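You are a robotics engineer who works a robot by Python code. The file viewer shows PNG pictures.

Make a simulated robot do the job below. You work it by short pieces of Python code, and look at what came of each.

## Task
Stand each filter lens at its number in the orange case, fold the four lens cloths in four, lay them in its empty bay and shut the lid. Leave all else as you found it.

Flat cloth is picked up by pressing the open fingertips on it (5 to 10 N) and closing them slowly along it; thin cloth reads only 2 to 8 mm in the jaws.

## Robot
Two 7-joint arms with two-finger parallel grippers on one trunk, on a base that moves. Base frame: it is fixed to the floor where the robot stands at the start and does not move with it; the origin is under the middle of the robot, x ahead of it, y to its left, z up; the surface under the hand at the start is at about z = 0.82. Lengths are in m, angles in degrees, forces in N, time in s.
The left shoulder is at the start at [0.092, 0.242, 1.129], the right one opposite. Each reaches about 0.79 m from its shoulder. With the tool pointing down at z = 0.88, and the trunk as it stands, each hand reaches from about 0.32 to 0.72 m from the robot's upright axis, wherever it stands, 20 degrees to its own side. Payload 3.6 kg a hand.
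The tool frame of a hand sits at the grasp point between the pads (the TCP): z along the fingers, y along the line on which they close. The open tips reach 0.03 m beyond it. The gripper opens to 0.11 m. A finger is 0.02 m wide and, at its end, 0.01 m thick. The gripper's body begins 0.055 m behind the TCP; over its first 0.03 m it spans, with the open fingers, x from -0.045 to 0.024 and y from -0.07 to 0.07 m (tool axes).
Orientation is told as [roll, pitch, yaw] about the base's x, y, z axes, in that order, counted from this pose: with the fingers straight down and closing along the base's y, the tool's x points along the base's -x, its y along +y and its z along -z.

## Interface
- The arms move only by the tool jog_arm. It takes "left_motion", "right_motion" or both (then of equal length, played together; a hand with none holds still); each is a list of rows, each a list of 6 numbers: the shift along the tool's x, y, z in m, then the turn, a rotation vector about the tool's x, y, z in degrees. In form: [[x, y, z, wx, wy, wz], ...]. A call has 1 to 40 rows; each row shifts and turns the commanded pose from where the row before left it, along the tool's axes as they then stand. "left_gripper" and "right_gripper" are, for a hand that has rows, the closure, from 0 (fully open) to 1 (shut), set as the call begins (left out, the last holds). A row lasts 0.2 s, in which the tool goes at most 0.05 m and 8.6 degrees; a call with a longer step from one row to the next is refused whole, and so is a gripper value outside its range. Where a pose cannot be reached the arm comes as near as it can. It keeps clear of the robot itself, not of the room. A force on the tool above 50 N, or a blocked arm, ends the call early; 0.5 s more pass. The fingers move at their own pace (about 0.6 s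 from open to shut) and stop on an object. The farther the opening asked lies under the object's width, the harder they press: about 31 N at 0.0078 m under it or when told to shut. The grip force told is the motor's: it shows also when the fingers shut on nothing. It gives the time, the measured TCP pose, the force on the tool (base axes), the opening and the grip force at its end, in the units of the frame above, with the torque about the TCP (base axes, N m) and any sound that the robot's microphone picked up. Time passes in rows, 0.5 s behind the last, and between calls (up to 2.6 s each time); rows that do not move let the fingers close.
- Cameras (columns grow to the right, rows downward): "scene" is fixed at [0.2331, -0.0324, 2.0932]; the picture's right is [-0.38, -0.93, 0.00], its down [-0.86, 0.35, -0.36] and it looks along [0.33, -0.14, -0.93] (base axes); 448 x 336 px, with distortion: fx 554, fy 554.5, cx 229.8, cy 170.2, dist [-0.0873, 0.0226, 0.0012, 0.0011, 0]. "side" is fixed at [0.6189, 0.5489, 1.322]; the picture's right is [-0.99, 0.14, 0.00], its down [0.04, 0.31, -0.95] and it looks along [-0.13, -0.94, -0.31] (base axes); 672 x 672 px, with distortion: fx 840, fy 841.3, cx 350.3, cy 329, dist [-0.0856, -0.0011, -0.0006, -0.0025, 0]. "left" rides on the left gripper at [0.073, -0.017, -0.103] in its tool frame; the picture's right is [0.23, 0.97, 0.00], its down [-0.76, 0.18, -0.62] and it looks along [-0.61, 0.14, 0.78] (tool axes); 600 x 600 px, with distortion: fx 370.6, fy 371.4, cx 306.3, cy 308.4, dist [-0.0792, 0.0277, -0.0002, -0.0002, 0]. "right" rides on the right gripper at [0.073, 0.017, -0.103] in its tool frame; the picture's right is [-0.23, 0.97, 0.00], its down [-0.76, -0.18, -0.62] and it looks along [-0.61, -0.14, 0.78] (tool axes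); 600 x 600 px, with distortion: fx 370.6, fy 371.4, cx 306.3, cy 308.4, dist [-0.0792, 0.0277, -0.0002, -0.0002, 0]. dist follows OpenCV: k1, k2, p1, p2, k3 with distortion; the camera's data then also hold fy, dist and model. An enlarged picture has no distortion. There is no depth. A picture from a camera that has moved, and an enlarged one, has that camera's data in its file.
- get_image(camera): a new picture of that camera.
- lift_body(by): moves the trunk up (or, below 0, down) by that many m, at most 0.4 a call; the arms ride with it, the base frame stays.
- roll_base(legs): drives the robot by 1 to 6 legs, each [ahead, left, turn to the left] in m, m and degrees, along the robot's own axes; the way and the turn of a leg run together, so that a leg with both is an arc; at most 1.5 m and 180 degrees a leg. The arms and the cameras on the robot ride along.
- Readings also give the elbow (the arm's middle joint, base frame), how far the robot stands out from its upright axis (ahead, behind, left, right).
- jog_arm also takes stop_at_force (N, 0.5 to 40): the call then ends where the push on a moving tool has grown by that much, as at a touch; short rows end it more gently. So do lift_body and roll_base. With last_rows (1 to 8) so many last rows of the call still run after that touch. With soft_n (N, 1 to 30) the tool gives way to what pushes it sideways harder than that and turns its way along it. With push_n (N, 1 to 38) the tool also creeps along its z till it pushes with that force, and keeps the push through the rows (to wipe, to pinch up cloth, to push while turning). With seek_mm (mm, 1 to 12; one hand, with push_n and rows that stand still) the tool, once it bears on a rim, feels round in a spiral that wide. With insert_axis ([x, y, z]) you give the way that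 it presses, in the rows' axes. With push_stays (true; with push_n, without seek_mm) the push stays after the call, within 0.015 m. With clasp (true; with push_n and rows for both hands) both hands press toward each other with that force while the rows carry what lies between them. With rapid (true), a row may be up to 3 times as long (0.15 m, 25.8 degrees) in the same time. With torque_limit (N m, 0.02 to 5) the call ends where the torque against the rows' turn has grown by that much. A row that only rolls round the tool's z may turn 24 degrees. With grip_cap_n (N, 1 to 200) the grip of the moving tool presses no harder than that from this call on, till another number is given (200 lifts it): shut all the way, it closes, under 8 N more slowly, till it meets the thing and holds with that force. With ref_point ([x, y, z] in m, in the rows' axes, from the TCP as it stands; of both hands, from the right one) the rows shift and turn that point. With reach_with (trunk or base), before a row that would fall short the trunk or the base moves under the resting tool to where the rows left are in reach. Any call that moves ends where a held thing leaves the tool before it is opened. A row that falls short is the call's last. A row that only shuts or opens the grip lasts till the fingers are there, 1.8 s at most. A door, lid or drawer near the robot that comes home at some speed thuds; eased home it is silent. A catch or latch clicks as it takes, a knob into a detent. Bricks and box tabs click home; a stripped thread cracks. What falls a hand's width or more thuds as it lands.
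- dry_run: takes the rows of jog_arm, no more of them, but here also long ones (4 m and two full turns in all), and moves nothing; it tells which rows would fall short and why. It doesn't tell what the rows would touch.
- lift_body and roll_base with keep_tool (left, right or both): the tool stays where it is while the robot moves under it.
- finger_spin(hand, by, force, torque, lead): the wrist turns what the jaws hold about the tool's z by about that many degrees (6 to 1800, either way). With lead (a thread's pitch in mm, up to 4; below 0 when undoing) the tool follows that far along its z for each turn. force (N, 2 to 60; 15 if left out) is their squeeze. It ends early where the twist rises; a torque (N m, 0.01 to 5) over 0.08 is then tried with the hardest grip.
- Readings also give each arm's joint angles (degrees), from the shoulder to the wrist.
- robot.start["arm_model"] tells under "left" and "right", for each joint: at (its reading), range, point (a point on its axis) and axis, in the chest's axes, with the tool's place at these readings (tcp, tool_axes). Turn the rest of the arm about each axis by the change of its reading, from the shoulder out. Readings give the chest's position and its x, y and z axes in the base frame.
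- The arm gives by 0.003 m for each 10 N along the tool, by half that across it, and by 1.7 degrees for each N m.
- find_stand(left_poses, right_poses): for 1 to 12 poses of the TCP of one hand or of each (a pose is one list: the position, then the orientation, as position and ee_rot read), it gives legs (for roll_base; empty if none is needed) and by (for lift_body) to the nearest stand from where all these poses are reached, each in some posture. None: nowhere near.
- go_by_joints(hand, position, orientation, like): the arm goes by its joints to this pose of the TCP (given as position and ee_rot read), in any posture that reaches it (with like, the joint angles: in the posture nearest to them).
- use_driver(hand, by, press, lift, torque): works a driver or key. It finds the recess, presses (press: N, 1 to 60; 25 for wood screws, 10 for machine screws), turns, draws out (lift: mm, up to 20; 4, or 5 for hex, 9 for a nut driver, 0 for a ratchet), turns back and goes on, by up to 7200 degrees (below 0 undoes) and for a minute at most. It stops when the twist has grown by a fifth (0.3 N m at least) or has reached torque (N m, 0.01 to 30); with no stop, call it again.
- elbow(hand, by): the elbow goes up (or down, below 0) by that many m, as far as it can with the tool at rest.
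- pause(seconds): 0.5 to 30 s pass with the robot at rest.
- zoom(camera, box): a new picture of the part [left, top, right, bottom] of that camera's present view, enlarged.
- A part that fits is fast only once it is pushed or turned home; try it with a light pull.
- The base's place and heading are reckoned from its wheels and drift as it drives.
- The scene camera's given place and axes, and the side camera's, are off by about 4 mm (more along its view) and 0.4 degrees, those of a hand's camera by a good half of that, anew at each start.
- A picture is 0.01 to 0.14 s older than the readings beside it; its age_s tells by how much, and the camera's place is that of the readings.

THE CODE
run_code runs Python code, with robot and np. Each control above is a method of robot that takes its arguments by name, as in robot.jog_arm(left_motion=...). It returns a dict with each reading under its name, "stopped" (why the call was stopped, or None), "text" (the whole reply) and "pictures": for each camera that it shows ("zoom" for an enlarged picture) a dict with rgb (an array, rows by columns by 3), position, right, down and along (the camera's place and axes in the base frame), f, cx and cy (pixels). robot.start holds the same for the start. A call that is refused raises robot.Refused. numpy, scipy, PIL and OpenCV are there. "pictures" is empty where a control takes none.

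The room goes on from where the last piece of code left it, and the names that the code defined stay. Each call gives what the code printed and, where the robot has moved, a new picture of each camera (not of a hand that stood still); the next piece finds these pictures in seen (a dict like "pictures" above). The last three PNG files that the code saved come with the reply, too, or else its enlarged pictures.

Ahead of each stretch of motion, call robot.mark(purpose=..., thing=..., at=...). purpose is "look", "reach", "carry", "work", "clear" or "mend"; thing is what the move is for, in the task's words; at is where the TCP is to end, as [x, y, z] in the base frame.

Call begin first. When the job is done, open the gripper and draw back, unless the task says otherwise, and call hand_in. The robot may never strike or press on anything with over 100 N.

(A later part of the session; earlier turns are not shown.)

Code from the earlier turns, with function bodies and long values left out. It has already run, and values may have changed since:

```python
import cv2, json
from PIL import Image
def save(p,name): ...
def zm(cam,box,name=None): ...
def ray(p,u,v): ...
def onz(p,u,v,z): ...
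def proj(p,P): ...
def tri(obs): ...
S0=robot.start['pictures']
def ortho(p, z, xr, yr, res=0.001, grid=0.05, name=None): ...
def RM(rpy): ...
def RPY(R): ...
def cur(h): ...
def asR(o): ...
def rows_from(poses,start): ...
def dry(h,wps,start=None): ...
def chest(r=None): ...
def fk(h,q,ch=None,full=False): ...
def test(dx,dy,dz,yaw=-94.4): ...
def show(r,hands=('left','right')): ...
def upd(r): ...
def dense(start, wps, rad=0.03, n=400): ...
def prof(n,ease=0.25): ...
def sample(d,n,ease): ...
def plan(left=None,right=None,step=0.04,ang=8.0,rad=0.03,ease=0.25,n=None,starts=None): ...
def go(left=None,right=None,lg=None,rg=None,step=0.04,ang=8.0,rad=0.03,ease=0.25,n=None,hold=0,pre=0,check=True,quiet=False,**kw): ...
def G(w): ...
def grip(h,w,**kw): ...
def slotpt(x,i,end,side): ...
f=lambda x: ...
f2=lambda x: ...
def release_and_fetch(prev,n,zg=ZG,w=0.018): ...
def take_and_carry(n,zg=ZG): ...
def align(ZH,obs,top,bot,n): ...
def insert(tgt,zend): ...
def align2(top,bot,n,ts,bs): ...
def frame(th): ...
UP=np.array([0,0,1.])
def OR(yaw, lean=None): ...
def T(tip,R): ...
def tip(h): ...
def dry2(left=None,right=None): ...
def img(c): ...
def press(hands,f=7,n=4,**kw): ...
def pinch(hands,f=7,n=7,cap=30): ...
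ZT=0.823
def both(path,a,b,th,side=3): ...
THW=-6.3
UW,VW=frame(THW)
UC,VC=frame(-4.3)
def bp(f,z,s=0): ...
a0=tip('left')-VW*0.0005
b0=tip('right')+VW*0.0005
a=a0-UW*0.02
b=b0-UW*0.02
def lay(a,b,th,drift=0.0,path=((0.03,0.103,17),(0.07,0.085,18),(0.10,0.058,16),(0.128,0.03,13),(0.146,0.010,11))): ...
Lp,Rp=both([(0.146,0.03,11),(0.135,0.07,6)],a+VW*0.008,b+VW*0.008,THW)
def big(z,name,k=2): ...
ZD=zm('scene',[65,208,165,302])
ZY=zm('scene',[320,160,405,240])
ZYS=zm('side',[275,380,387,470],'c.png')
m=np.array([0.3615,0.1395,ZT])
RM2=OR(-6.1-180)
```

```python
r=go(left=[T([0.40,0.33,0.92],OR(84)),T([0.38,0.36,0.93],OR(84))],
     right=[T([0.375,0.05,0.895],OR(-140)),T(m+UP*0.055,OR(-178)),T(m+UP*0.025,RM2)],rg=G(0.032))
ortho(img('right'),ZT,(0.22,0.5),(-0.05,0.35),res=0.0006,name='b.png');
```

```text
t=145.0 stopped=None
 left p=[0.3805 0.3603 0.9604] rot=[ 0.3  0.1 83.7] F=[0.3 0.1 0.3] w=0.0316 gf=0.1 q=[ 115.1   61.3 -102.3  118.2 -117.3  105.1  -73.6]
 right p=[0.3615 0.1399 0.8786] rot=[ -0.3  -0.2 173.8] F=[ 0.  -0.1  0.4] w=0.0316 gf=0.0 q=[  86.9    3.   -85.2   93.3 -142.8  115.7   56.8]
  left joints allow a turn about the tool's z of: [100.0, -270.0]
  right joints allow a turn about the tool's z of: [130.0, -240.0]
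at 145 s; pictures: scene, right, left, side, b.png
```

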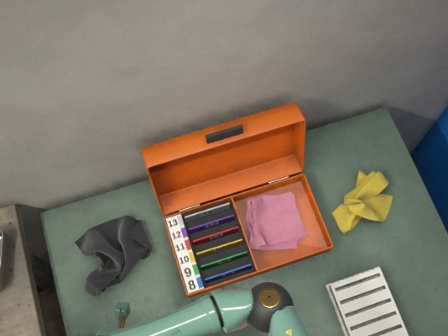

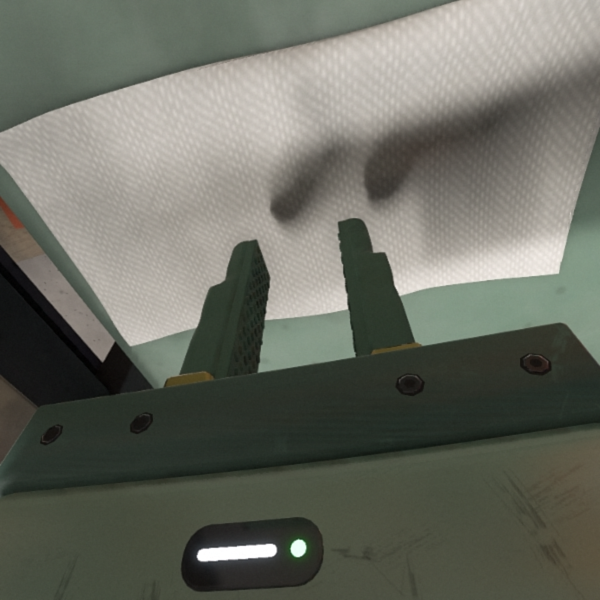

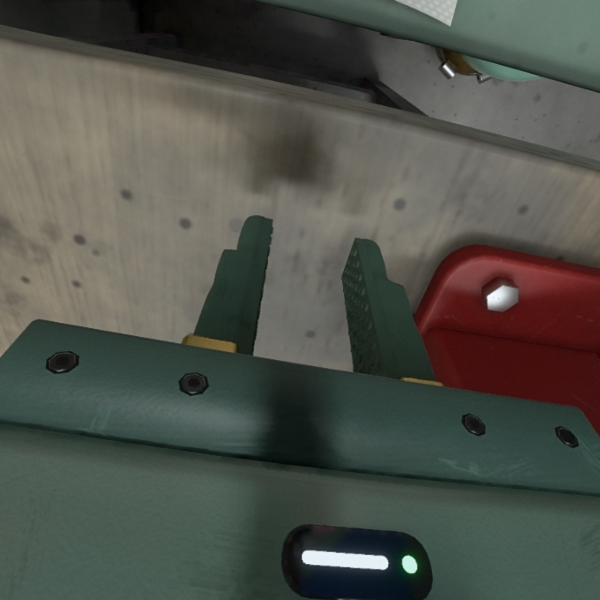

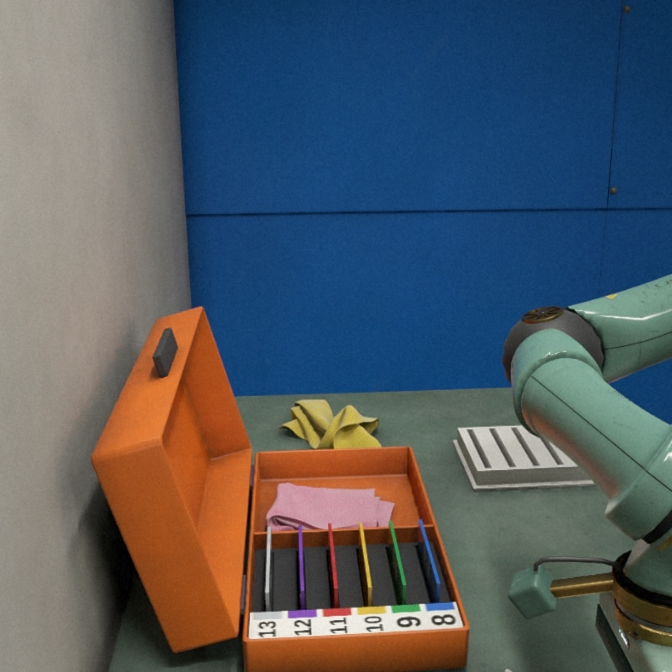

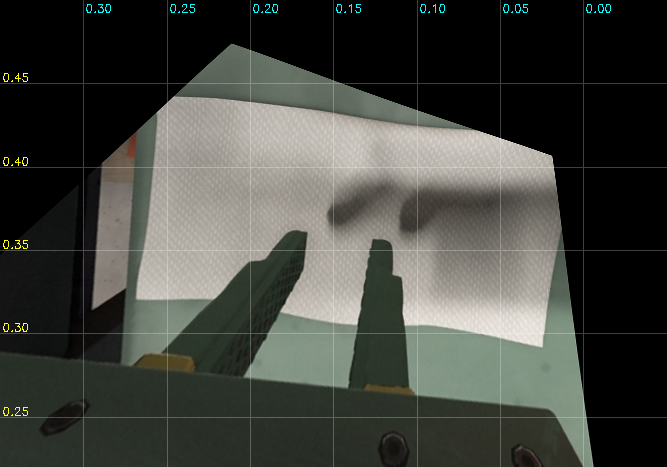

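```python
m=np.array([0.367,0.1395,0.828])
r=go(right=[T(m,RM2)],step=0.015)
robot.mark(purpose='work',thing='white lens cloth',at=list(m+UP*0.027))
r=press(['right'],f=8,n=5)
r=pinch(['right'],f=8,n=5,cap=200)
ZB=zm('right',[100,60,500,400],'b.png')
```

```text
t=145.9 stopped=None
 right p=[0.3677 0.1396 0.8582] rot=[  0.3   0.1 173.8] F=[ 0.  -0.5  0.1] w=0.0316 gf=0.1 q=[  85.3    2.6  -86.8   90.8 -143.7  113.7   56.3]
  right joints allow a turn about the tool's z of: [130.0, -240.0]
t=147.0 stopped=None
 right p=[0.3676 0.1396 0.8523] rot=[  0.2   0.1 173.9] F=[ 0.4 -0.1  9.1] w=0.0316 gf=0.0 q=[  84.6    2.6  -87.1   90.6 -144.1  112.9   56.4]
  left_mean force: [0.08, 0.1, 0.24]
  right_mean force: [-0.05, -0.4, 4.02]
  right joints allow a turn about the tool's z of: [130.0, -240.0]
t=149.0 stopped=None
 right p=[0.3676 0.1394 0.8523] rot=[  0.    0.3 173.9] F=[ 1.8 -0.8  8.7] w=0.0020 gf=31.2 q=[  84.6    2.8  -87.1   90.9 -144.2  112.8   56.6]
  left_mean force: [0.05, 0.07, 0.19]
  right_mean force: [0.38, -0.78, 8.14]
  right joints allow a turn about the tool's z of: [130.0, -240.0]
at 149 s; pictures: scene, right, side, b.png
```

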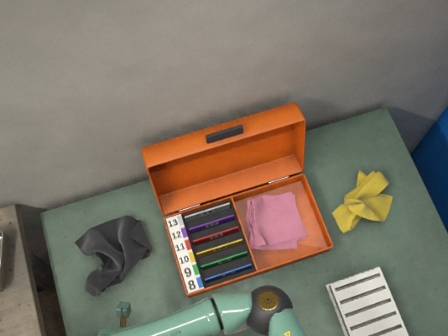

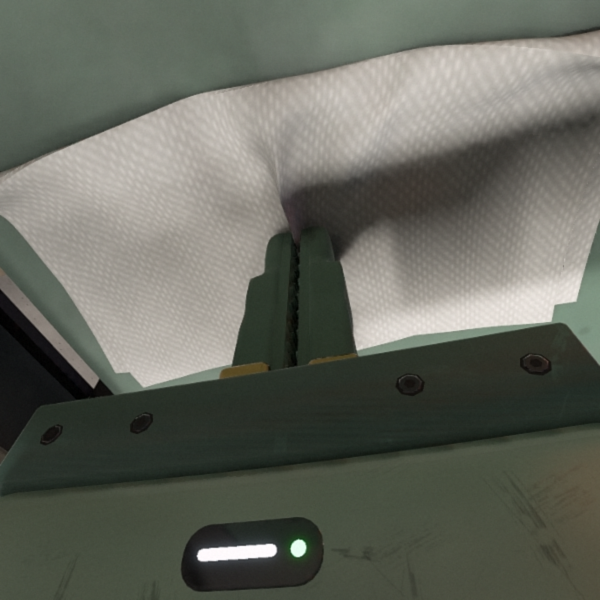

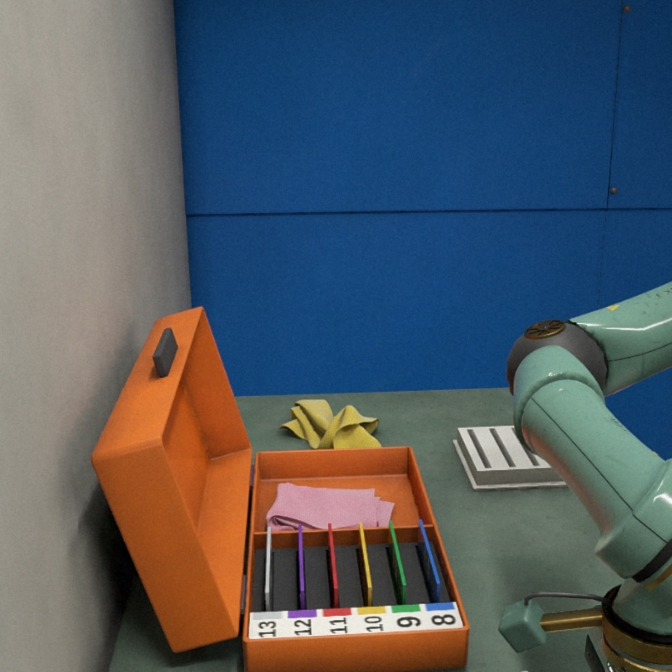

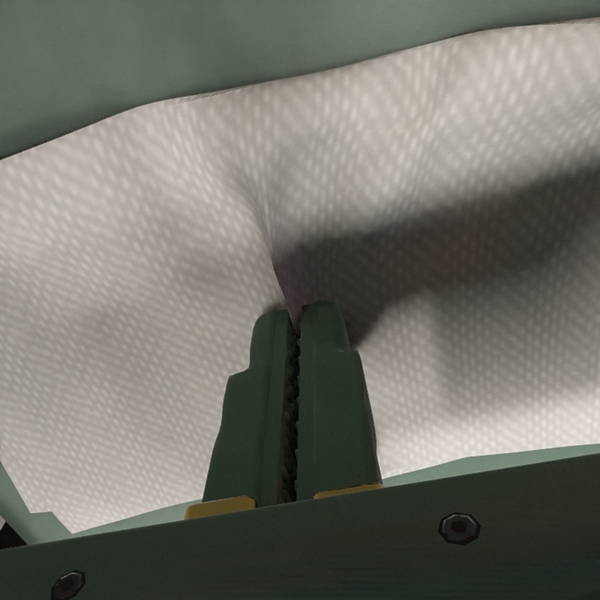

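```python
ortho(img('right'),ZT,(0.27,0.47),(-0.02,0.30),res=0.0004,name='b.png');
```

```text
at 149 s; pictures: b.png
```

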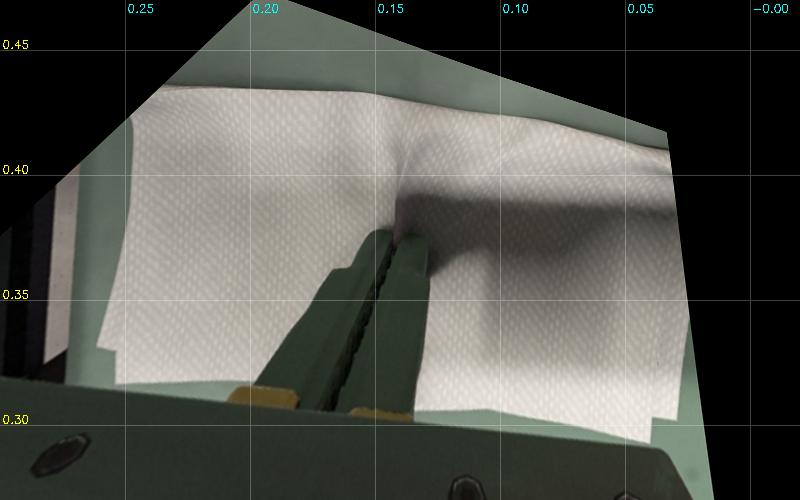

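```python
robot.mark(purpose='mend',thing='white lens cloth',at=list(m+UP*0.027))
r=press(['right'],f=7,n=4,right_gripper=G(0.032),grip_cap_n=30)
ortho(img('right'),ZT,(0.27,0.47),(-0.02,0.30),res=0.0004,name='b.png');
```

```text
t=150.2 stopped=None
 right p=[0.3679 0.1402 0.8525] rot=[  0.    0.4 174. ] F=[0.3 1.1 6.8] w=0.0313 gf=0.0 q=[  84.6    2.7  -87.1   90.8 -144.1  112.7   56.5]
  left_mean force: [0.05, 0.1, 0.16]
  right_mean force: [0.37, 0.86, 6.92]
  right joints allow a turn about the tool's z of: [130.0, -240.0]
at 150 s; pictures: scene, right, side, b.png
```

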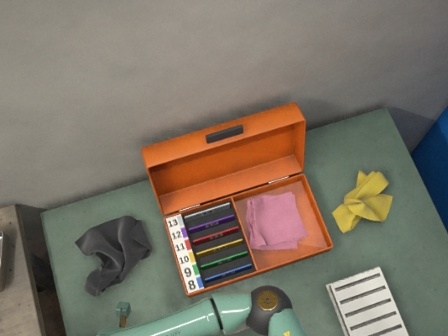

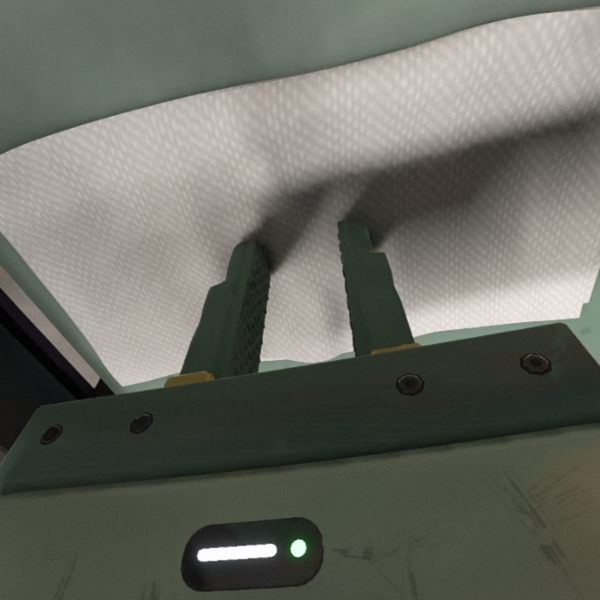

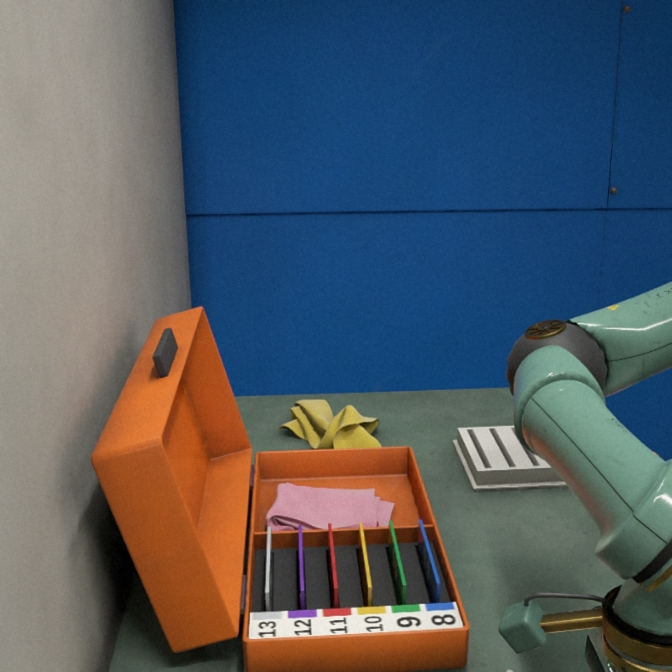

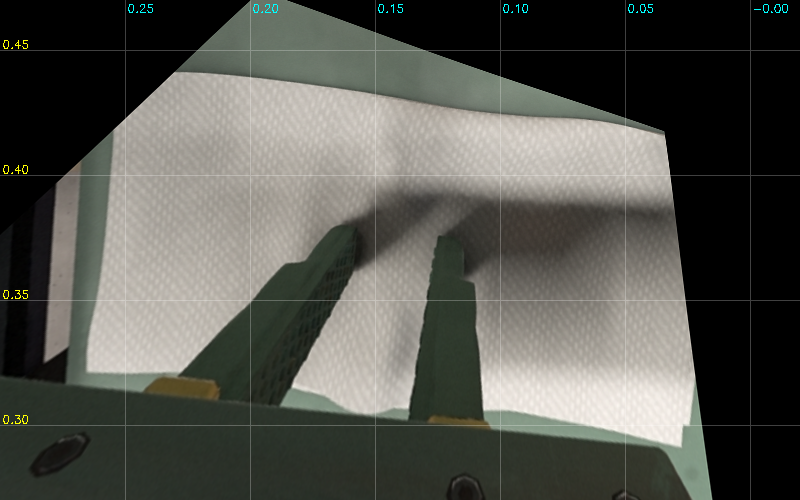

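```python
m=np.array([0.371,0.139,0.828])
r=go(right=[T(tip('right')+UP*0.008,RM2)],step=0.01)
r=go(right=[T(m,RM2)],rg=G(0.046),pre=1,step=0.01)
robot.mark(purpose='work',thing='white lens cloth',at=list(m+UP*0.027))
r=press(['right'],f=9,n=5)
r=pinch(['right'],f=9,n=10,cap=7.5)
ortho(img('right'),ZT,(0.27,0.47),(-0.02,0.30),res=0.0004,name='b.png');
```

```text
t=150.7 stopped=None
 right p=[0.3684 0.1395 0.857 ] rot=[  0.3  -0.3 174. ] F=[ 0.3 -0.2 -0.2] w=0.0319 gf=0.1 q=[  85.3    2.6  -86.9   90.5 -143.2  113.4   56. ]
  right joints allow a turn about the tool's z of: [130.0, -240.0]
t=151.7 stopped=None
 right p=[0.3706 0.1386 0.8587] rot=[ -0.1  -0.2 173.5] F=[ 0.2 -0.2 -0.2] w=0.0461 gf=0.0 q=[  85.2    2.9  -86.5   90.6 -143.2  113.2   56.2]
  right joints allow a turn about the tool's z of: [130.0, -240.0]
t=152.9 stopped=None
 right p=[0.3708 0.1394 0.8523] rot=[  0.1  -0.1 173.5] F=[-0.5 -0.9  8.6] w=0.0461 gf=0.4 q=[  84.7    2.7  -86.9   89.8 -143.5  112.6   56.2]
  left_mean force: [-0.01, -0.01, 0.14]
  right_mean force: [0.2, 0.08, 4.87]
  right joints allow a turn about the tool's z of: [130.0, -240.0]
t=157.7 stopped=None
 right p=[0.3708 0.1393 0.8523] rot=[  0.1   0.2 173.5] F=[-0.8 -1.4  8.5] w=0.0099 gf=9.3 q=[  84.8    2.6  -87.2   90.  -143.7  112.5   56.4]
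  left_mean force: [0.1, 0.0, 0.14]
  right_mean force: [-0.77, -1.39, 8.62]
  right joints allow a turn about the tool's z of: [130.0, -240.0]
at 158 s; pictures: scene, right, side, b.png
```

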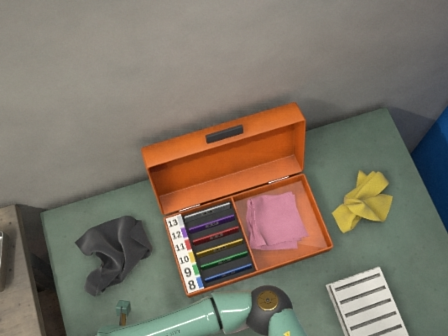

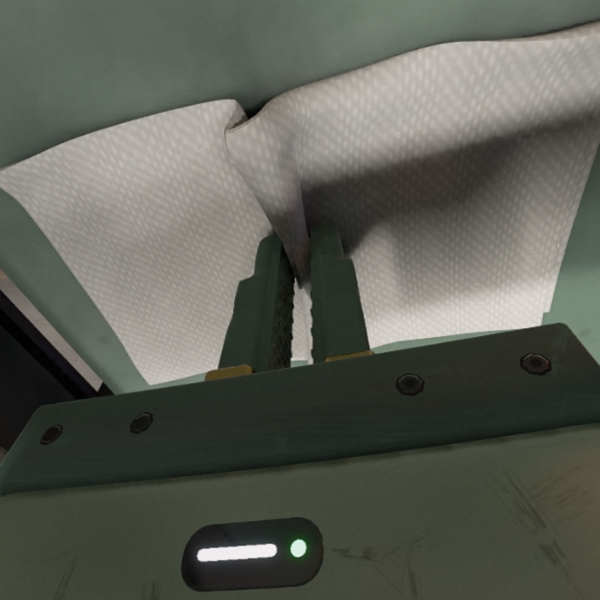

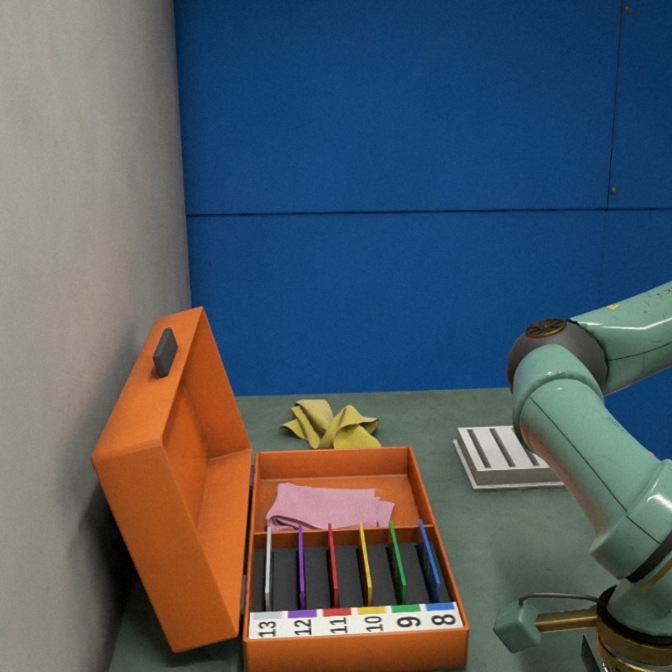

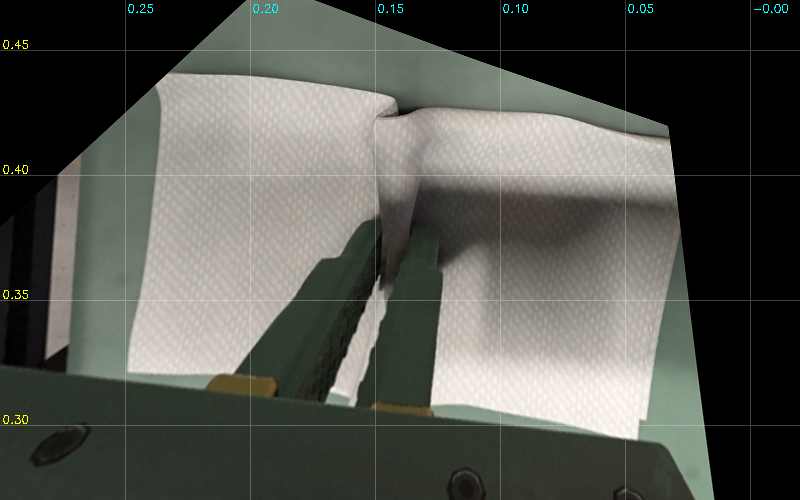

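```python
r=pinch(['right'],f=6,n=3,cap=25)
ZB=zm('right',[150,60,450,360],'b.png')
```

```text
t=158.7 stopped=None
 right p=[0.3706 0.1394 0.8526] rot=[  0.1   0.  173.5] F=[ 1.1 -1.7  6.1] w=0.0032 gf=31.3 q=[  84.9    2.6  -87.1   90.  -143.5  112.5   56.4]
  left_mean force: [0.11, 0.0, 0.13]
  right_mean force: [0.04, -1.31, 7.35]
  right joints allow a turn about the tool's z of: [130.0, -240.0]
at 159 s; pictures: scene, right, side, b.png
```

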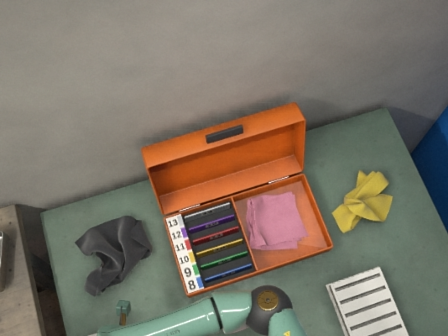

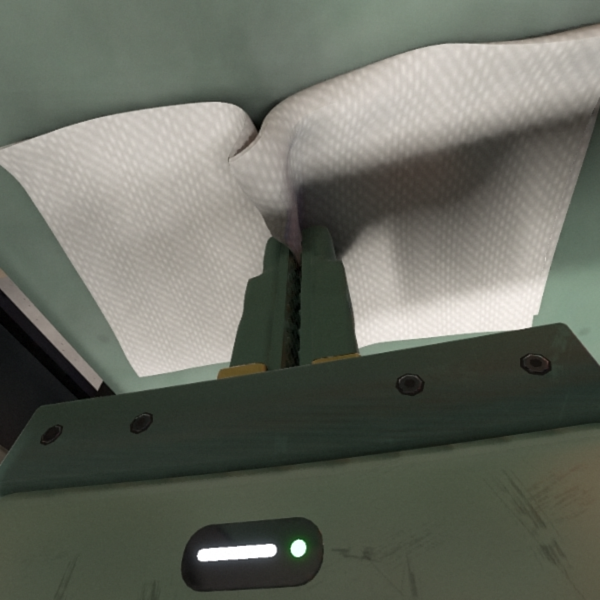

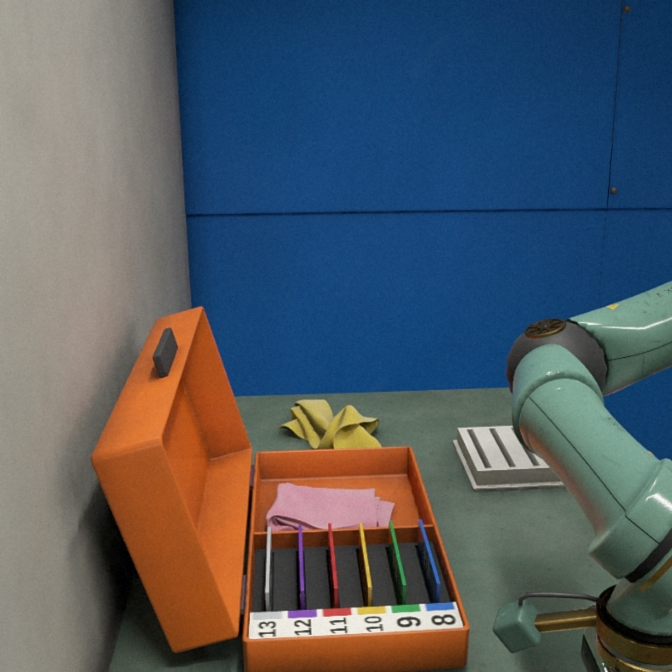

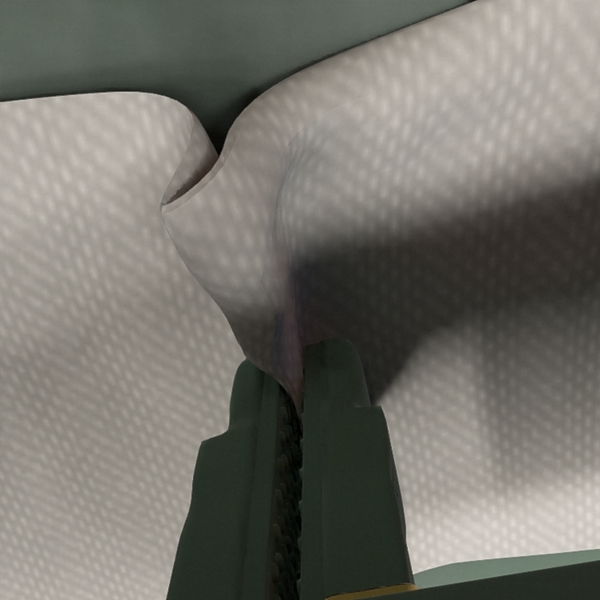

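```python
m0=tip('right')
robot.mark(purpose='carry',thing='white lens cloth',at=list(bp(0.055,0.875)))
r=go(right=[T(m0+UP*0.15,OR(-188)),T([0.34,-0.08,0.985],OR(-235)),T(bp(-0.15,0.975),OR(-274.3))],step=0.028,ang=6,rad=0.05)
ZS=zm('side',[420,370,620,570],'c.png')
ZA=zm('scene',[240,230,340,330],'a.png')
```

```text
t=163.9 stopped=None
 right p=[ 0.3653 -0.2671  1.0013] rot=[-0.2 -0.1 85.9] F=[ 0.  -0.1 -0.5] w=0.0032 gf=30.9 q=[  86.5   70.8  -60.3  118.  -136.8  134.    90.9]
  right joints allow a turn about the tool's z of: [100.0, -270.0]
at 164 s; pictures: scene, right, side, c.png, a.png
```

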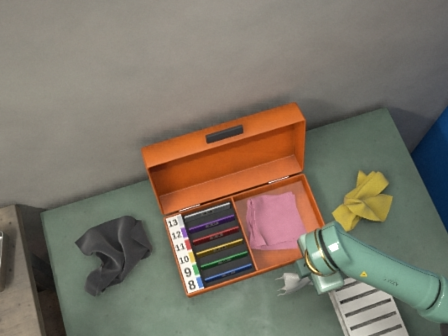

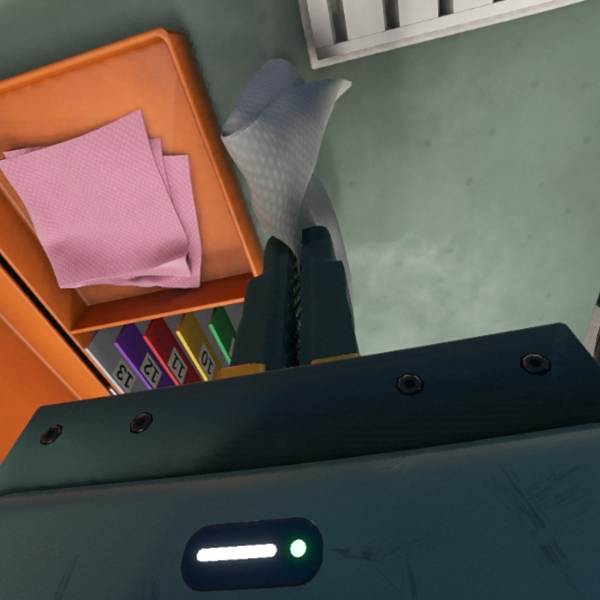

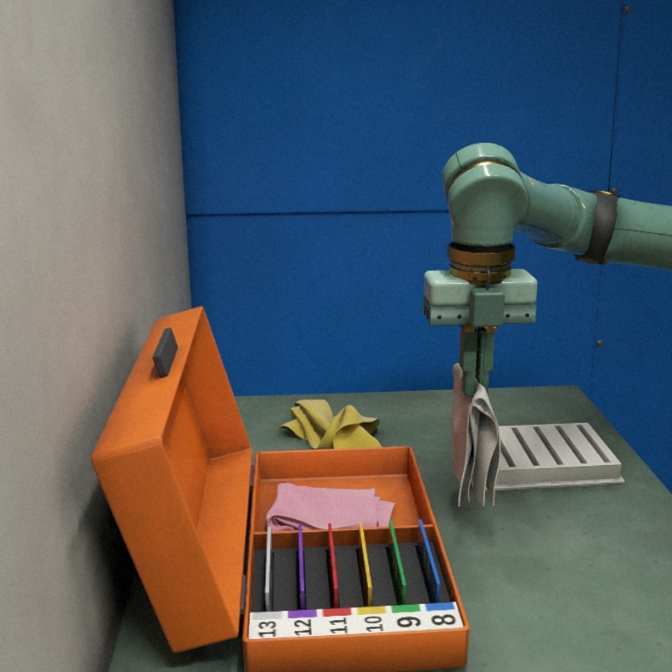

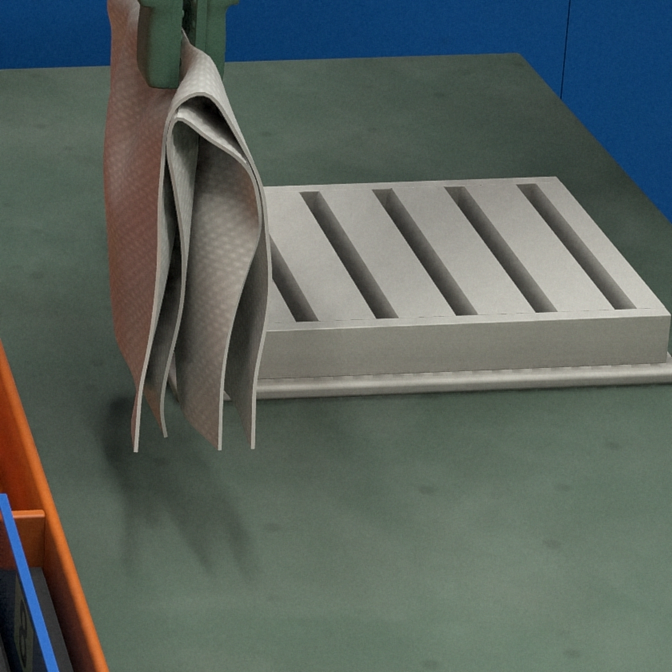

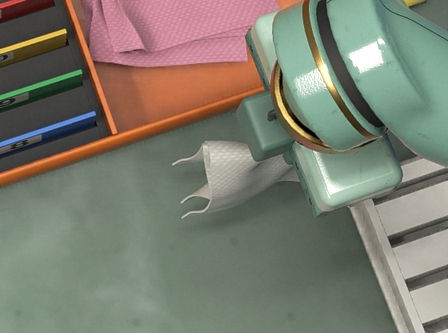

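```python
print(tri([(ZS,136,451),(ZA,173,164)]),tri([(ZS,253,447),(ZA,182,217)]),tip('right'))
print(onz(seen['right'],351,81,0.865),onz(seen['right'],275,59,0.865))
RB=OR(-274.3)
s=-0.006
r=go(right=[T(bp(-0.11,0.948,s),RB),T(bp(-0.05,0.924,s),RB),T(bp(-0.005,0.905,s),RB)],step=0.018,ease=0.2)
ZS=zm('side',[270,390,470,590],'c.png')
```

```text
(array([ 0.392 , -0.2048,  0.8713]), [0.001, 0.001]) (array([ 0.357 , -0.1954,  0.8754]), [0.0005, 0.0005]) [ 0.3654 -0.2671  0.9713]
[ 0.3277 -0.3058  0.865 ] [ 0.365  -0.3286  0.865 ]
t=166.8 stopped=None
 right p=[ 0.5088 -0.2827  0.9346] rot=[ 0.  -0.2 85.6] F=[-0.3 -0.3 -0.1] w=0.0032 gf=31.4 q=[  86.8   50.7  -67.4   80.  -143.6  122.9   78.6]
  right joints allow a turn about the tool's z of: [100.0, -260.0]
at 167 s; pictures: scene, right, side, c.png
```

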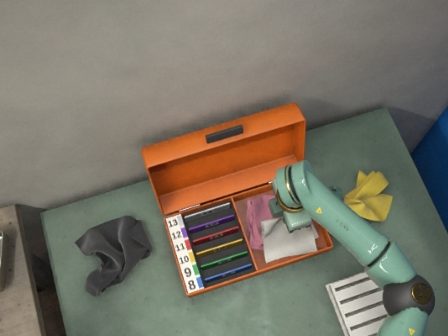

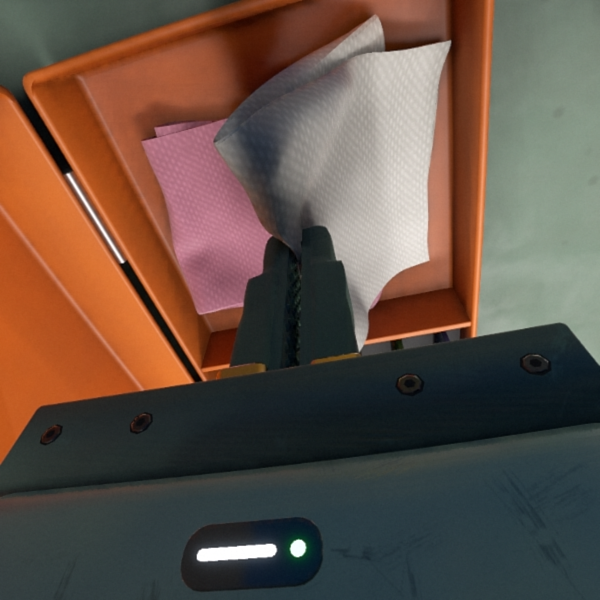

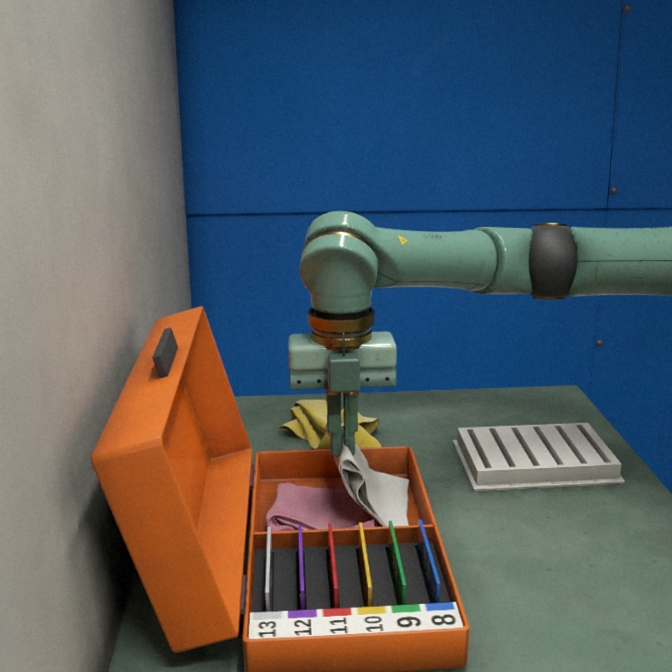

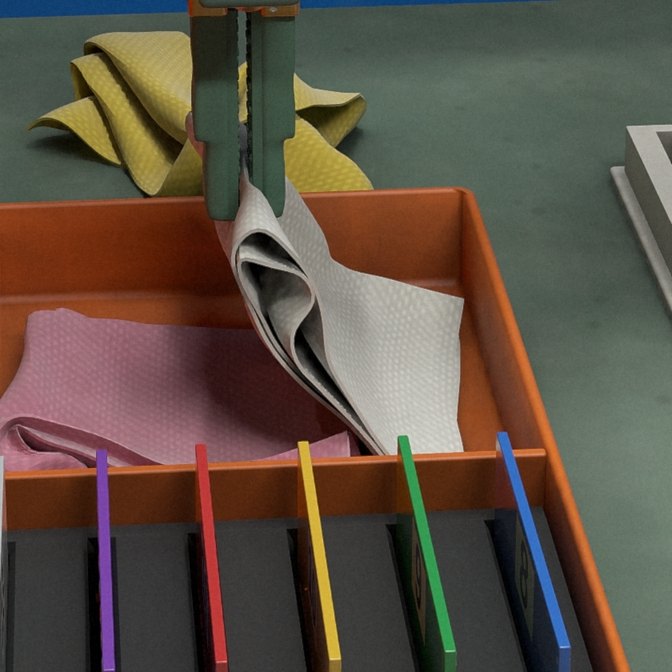

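```python
RE=OR(-274.3-8,UC[:2]*8)
r=go(right=[T(bp(0.026,0.876,s),OR(-274.3-5,UC[:2]*6)),T(bp(0.05,0.846,s),RE)],step=0.014,ang=5)
robot.mark(purpose='clear',thing='white lens cloth',at=list(bp(0.03,0.94)))
r=go(right=[T(bp(0.05,0.868,s),RE),T(bp(0.025,0.915,s),OR(-270))],rg=G(0.024),pre=2,step=0.02,ang=5,grip_cap_n=200)
ZS=zm('side',[240,400,440,600],'c.png')
ortho(img('right'),0.836,(0.40,0.64),(-0.39,-0.15),res=0.0004,name='b.png');
```

```text
t=169.0 stopped=None
 right p=[ 0.5667 -0.2868  0.8758] rot=[ 7.8  1.4 77.8] F=[-0.2 -0.3  0. ] w=0.0032 gf=30.7 q=[  90.2   31.3  -75.4   40.2 -141.2  118.    70.5]
  right joints allow a turn about the tool's z of: [110.0, -250.0]
t=171.2 stopped=None
 right p=[ 0.539  -0.2849  0.9449] rot=[ 0.  -0.1 90. ] F=[-0.1 -0.4 -0.2] w=0.0241 gf=0.0 q=[  93.3   45.9  -73.8   69.2 -140.   120.3   70.9]
  right joints allow a turn about the tool's z of: [110.0, -250.0]
at 171 s; pictures: scene, right, side, c.png, b.png
```

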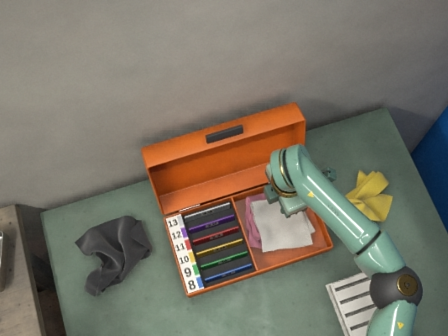

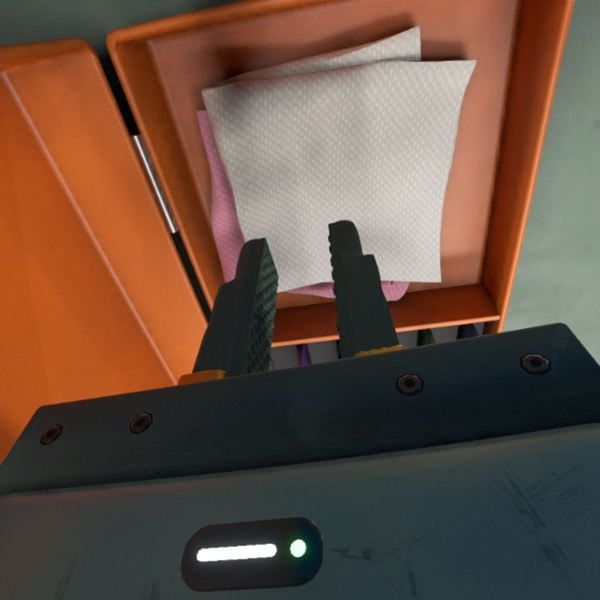

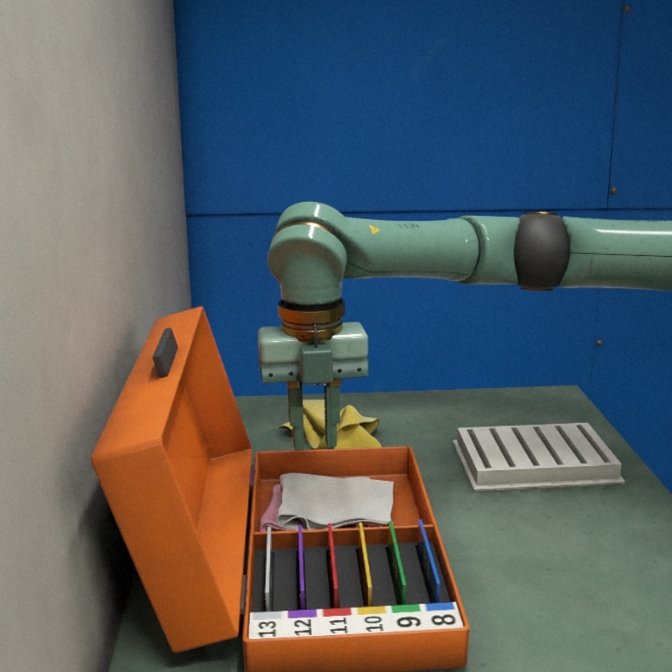

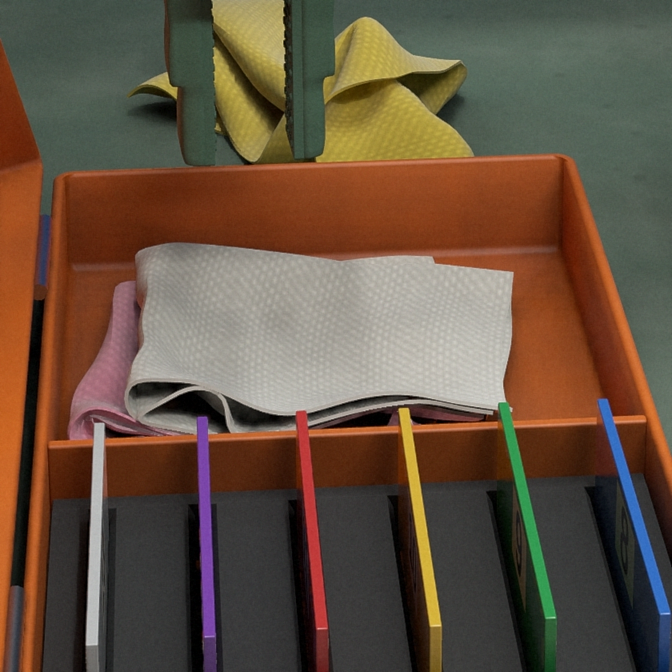

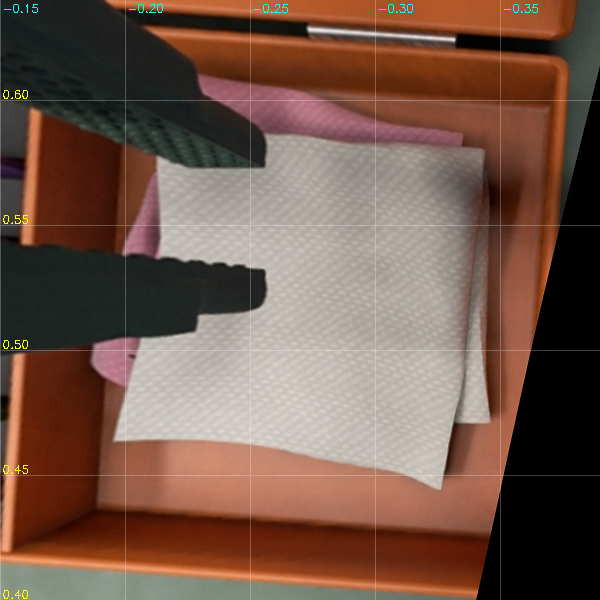

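```python
for nm,uv in [('P',(191,440)),('Q',(698,303)),('R',(415,83)),('fold',(622,515)),('Qedge',(605,280))]:
    print(nm,onz(ZY,uv[0]/2,uv[1]/2,0.826),onz(ZY,uv[0]/2,uv[1]/2,0.85))
print('fold',tri([(ZY,311,257),(ZYS,617,296)]),'R',tri([(ZY,207.5,41.5),(ZYS,13,360)]))
print('Q',tri([(ZY,349,151.5),(S0['right'],108,303)]),'P',tri([(ZY,95.5,220),(S0['right'],206,294)]))
for nm,uv in [('A',(166,244)),('B',(540,180)),('C',(308,625))]:
    print(nm,onz(ZD,uv[0]/2,uv[1]/2,0.826),onz(ZD,uv[0]/2,uv[1]/2,0.85))
im=S0['right']['rgb'][240:340,90:220];Image.fromarray(cv2.resize(im,None,fx=6,fy=6,interpolation=cv2.INTER_CUBIC)).save('a.png')
print('case corners by scene',onz(S0['scene'],333,248,0.868),onz(S0['scene'],185,296,0.868))
```

```text
P [ 0.4898 -0.401   0.826 ] [ 0.485 -0.394  0.85 ]
Q [ 0.4712 -0.5562  0.826 ] [ 0.4666 -0.5463  0.85  ]
R [ 0.5639 -0.5112  0.826 ] [ 0.5576 -0.5022  0.85  ]
fold [ 0.4228 -0.5055  0.826 ] [ 0.4192 -0.4965  0.85  ]
Qedge [ 0.4877 -0.5344  0.826 ] [ 0.4829 -0.5249  0.85  ]
fold (array([ 0.4252, -0.5014,  0.842 ]), [0.0047, 0.0047]) R (array([ 0.5658, -0.5102,  0.8313]), [0.0033, 0.0033])
Q (array([ 0.4709, -0.5569,  0.8253]), [0.0006, 0.0006]) P (array([ 0.4891, -0.4011,  0.828 ]), [0.0007, 0.0007])
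A [0.6536 0.1895 0.826 ] [0.6457 0.1853 0.85  ]
B [0.6271 0.0668 0.826 ] [0.6196 0.0649 0.85  ]
C [0.5154 0.1829 0.826 ] [0.51   0.1788 0.85  ]
case corners by scene [ 0.4067 -0.3551  0.868 ] [ 0.4334 -0.0084  0.868 ]
at 171 s; pictures: a.png
```

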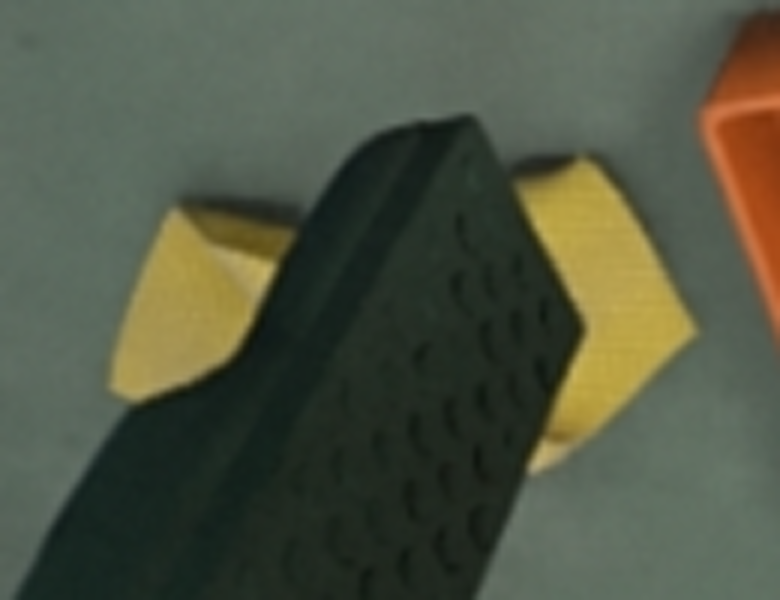

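```python
Q=np.array([0.471,-0.557,ZT]);bis=np.array([-0.1,0.995,0])
for ln in [0,6,10,15]:
    RQ=OR(-174.3,np.array([-0.995,-0.1])*ln)
    c=Q+bis*0.021
    dry2(right=[T([0.50,-0.40,0.95],OR(-230)),T(c+UP*0.06,RQ),T(c,RQ),T(c+np.array([-0.03,0.05,0.15]),RQ),T([0.40,-0.42,1.2],OR(-174,[-20,0])),T([0.38,-0.1,1.2],OR(-174,[-20,-20]))])
print(onz(seen['left'] if 'left' in seen else img('left'),500,62,0.1))
```

```text
every row is in reach
every row is in reach
every row is in reach
every row is in reach
[-0.0562  0.2938  0.1   ]
at 171 s; pictures: scene, side
```

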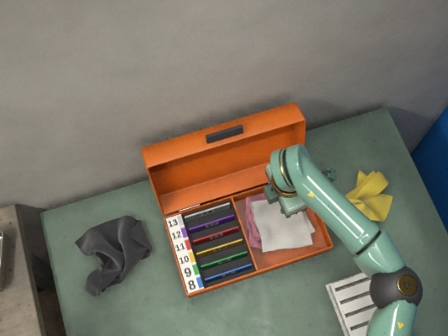

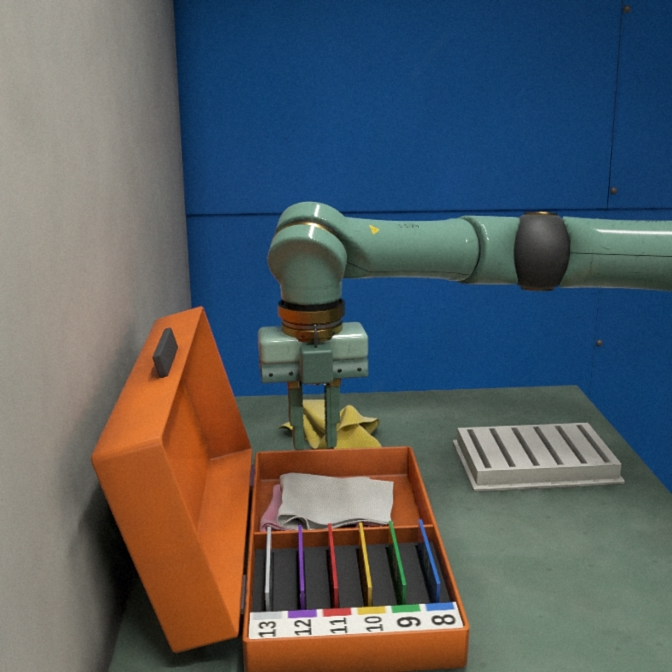

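```python
RQ=OR(-174.3,np.array([-0.995,-0.1])*3)
c=Q+bis*0.021
robot.mark(purpose='reach',thing='yellow lens cloth',at=list(c+UP*0.03))
r=go(right=[T([0.51,-0.38,0.935],OR(-235)),T(c+UP*0.10+bis*0.02,OR(-185)),T(c+UP*0.055,RQ)],rg=G(0.034),rad=0.04)
ortho(img('right'),0.826,(0.38,0.6),(-0.62,-0.38),res=0.0004,name='b.png',grid=0.02);
```

```text
t=174.7 stopped=None
 right p=[ 0.4669 -0.5361  0.9069] rot=[  -0.1    2.7 -174.4] F=[0.4 0.  0. ] w=0.0342 gf=0.0 q=[  95.6   63.8  -86.5   47.5 -121.1  101.7  -53.6]
  right joints allow a turn about the tool's z of: [230.0, -120.0]
at 175 s; pictures: scene, right, side, b.png
```

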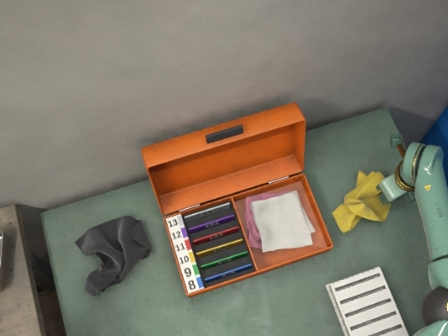

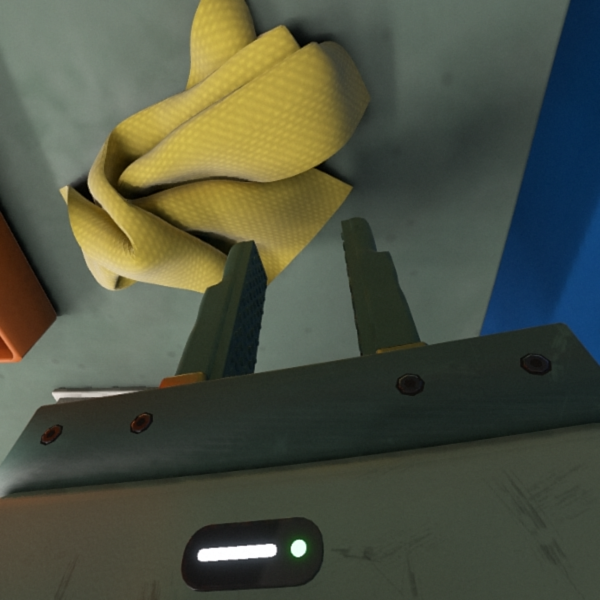

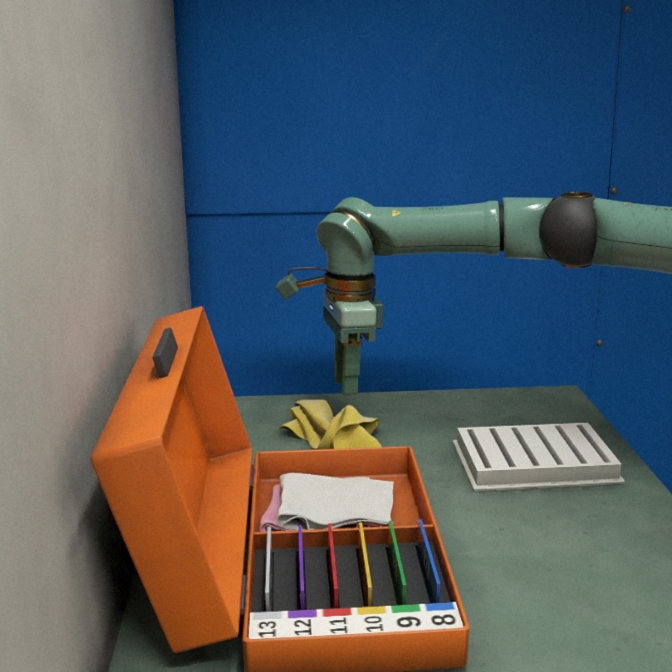

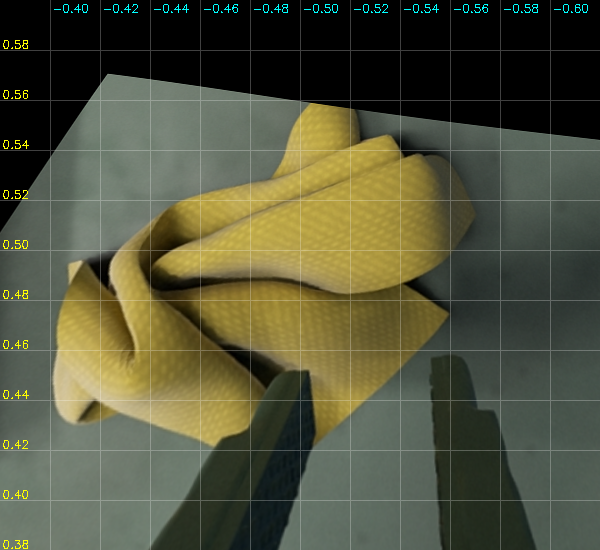

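```python
Q=np.array([0.4745,-0.559,ZT]);c=Q+bis*0.0255
r=go(right=[T(c+UP*0.006,RQ)],step=0.015)
robot.mark(purpose='work',thing='yellow lens cloth',at=list(c+UP*0.03))
r=press(['right'],f=7,n=5)
if r['right_ft_force'][2]<4.5: r=press(['right'],n=3)
ZB0=zm('right',[150,100,450,400],'a.png')
r=pinch(['right'],f=7,n=6,cap=25)
ZB=zm('right',[150,100,450,400],'b.png')
```

```text
t=176.1 stopped=None
 right p=[ 0.4706 -0.5334  0.8589] rot=[   0.2    3.1 -174.3] F=[ 0.  -0.2  0. ] w=0.0342 gf=0.2 q=[  88.4   61.6  -84.3   44.7 -117.3   93.9  -51.1]
  right joints allow a turn about the tool's z of: [230.0, -120.0]
t=177.2 stopped=None
 right p=[ 0.4713 -0.5335  0.8548] rot=[   0.2    3.1 -174.4] F=[-1.2 -0.2  8.3] w=0.0342 gf=0.0 q=[  87.7   61.1  -84.1   43.7 -116.9   93.2  -51.2]
  left_mean force: [-0.01, 0.15, 0.15]
  right_mean force: [-0.03, -0.55, 3.25]
  right joints allow a turn about the tool's z of: [230.0, -120.0]
t=179.6 stopped=None
 right p=[ 0.4717 -0.5336  0.8548] rot=[  -0.1    2.8 -174.4] F=[-1.1  0.2  5.6] w=0.0017 gf=30.3 q=[  88.    60.6  -84.3   42.7 -116.9   93.8  -52. ]
  left_mean force: [0.19, 0.2, 0.16]
  right_mean force: [-1.06, -0.11, 6.99]
  right joints allow a turn about the tool's z of: [230.0, -120.0]
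at 180 s; pictures: scene, right, side, a.png, b.png
```

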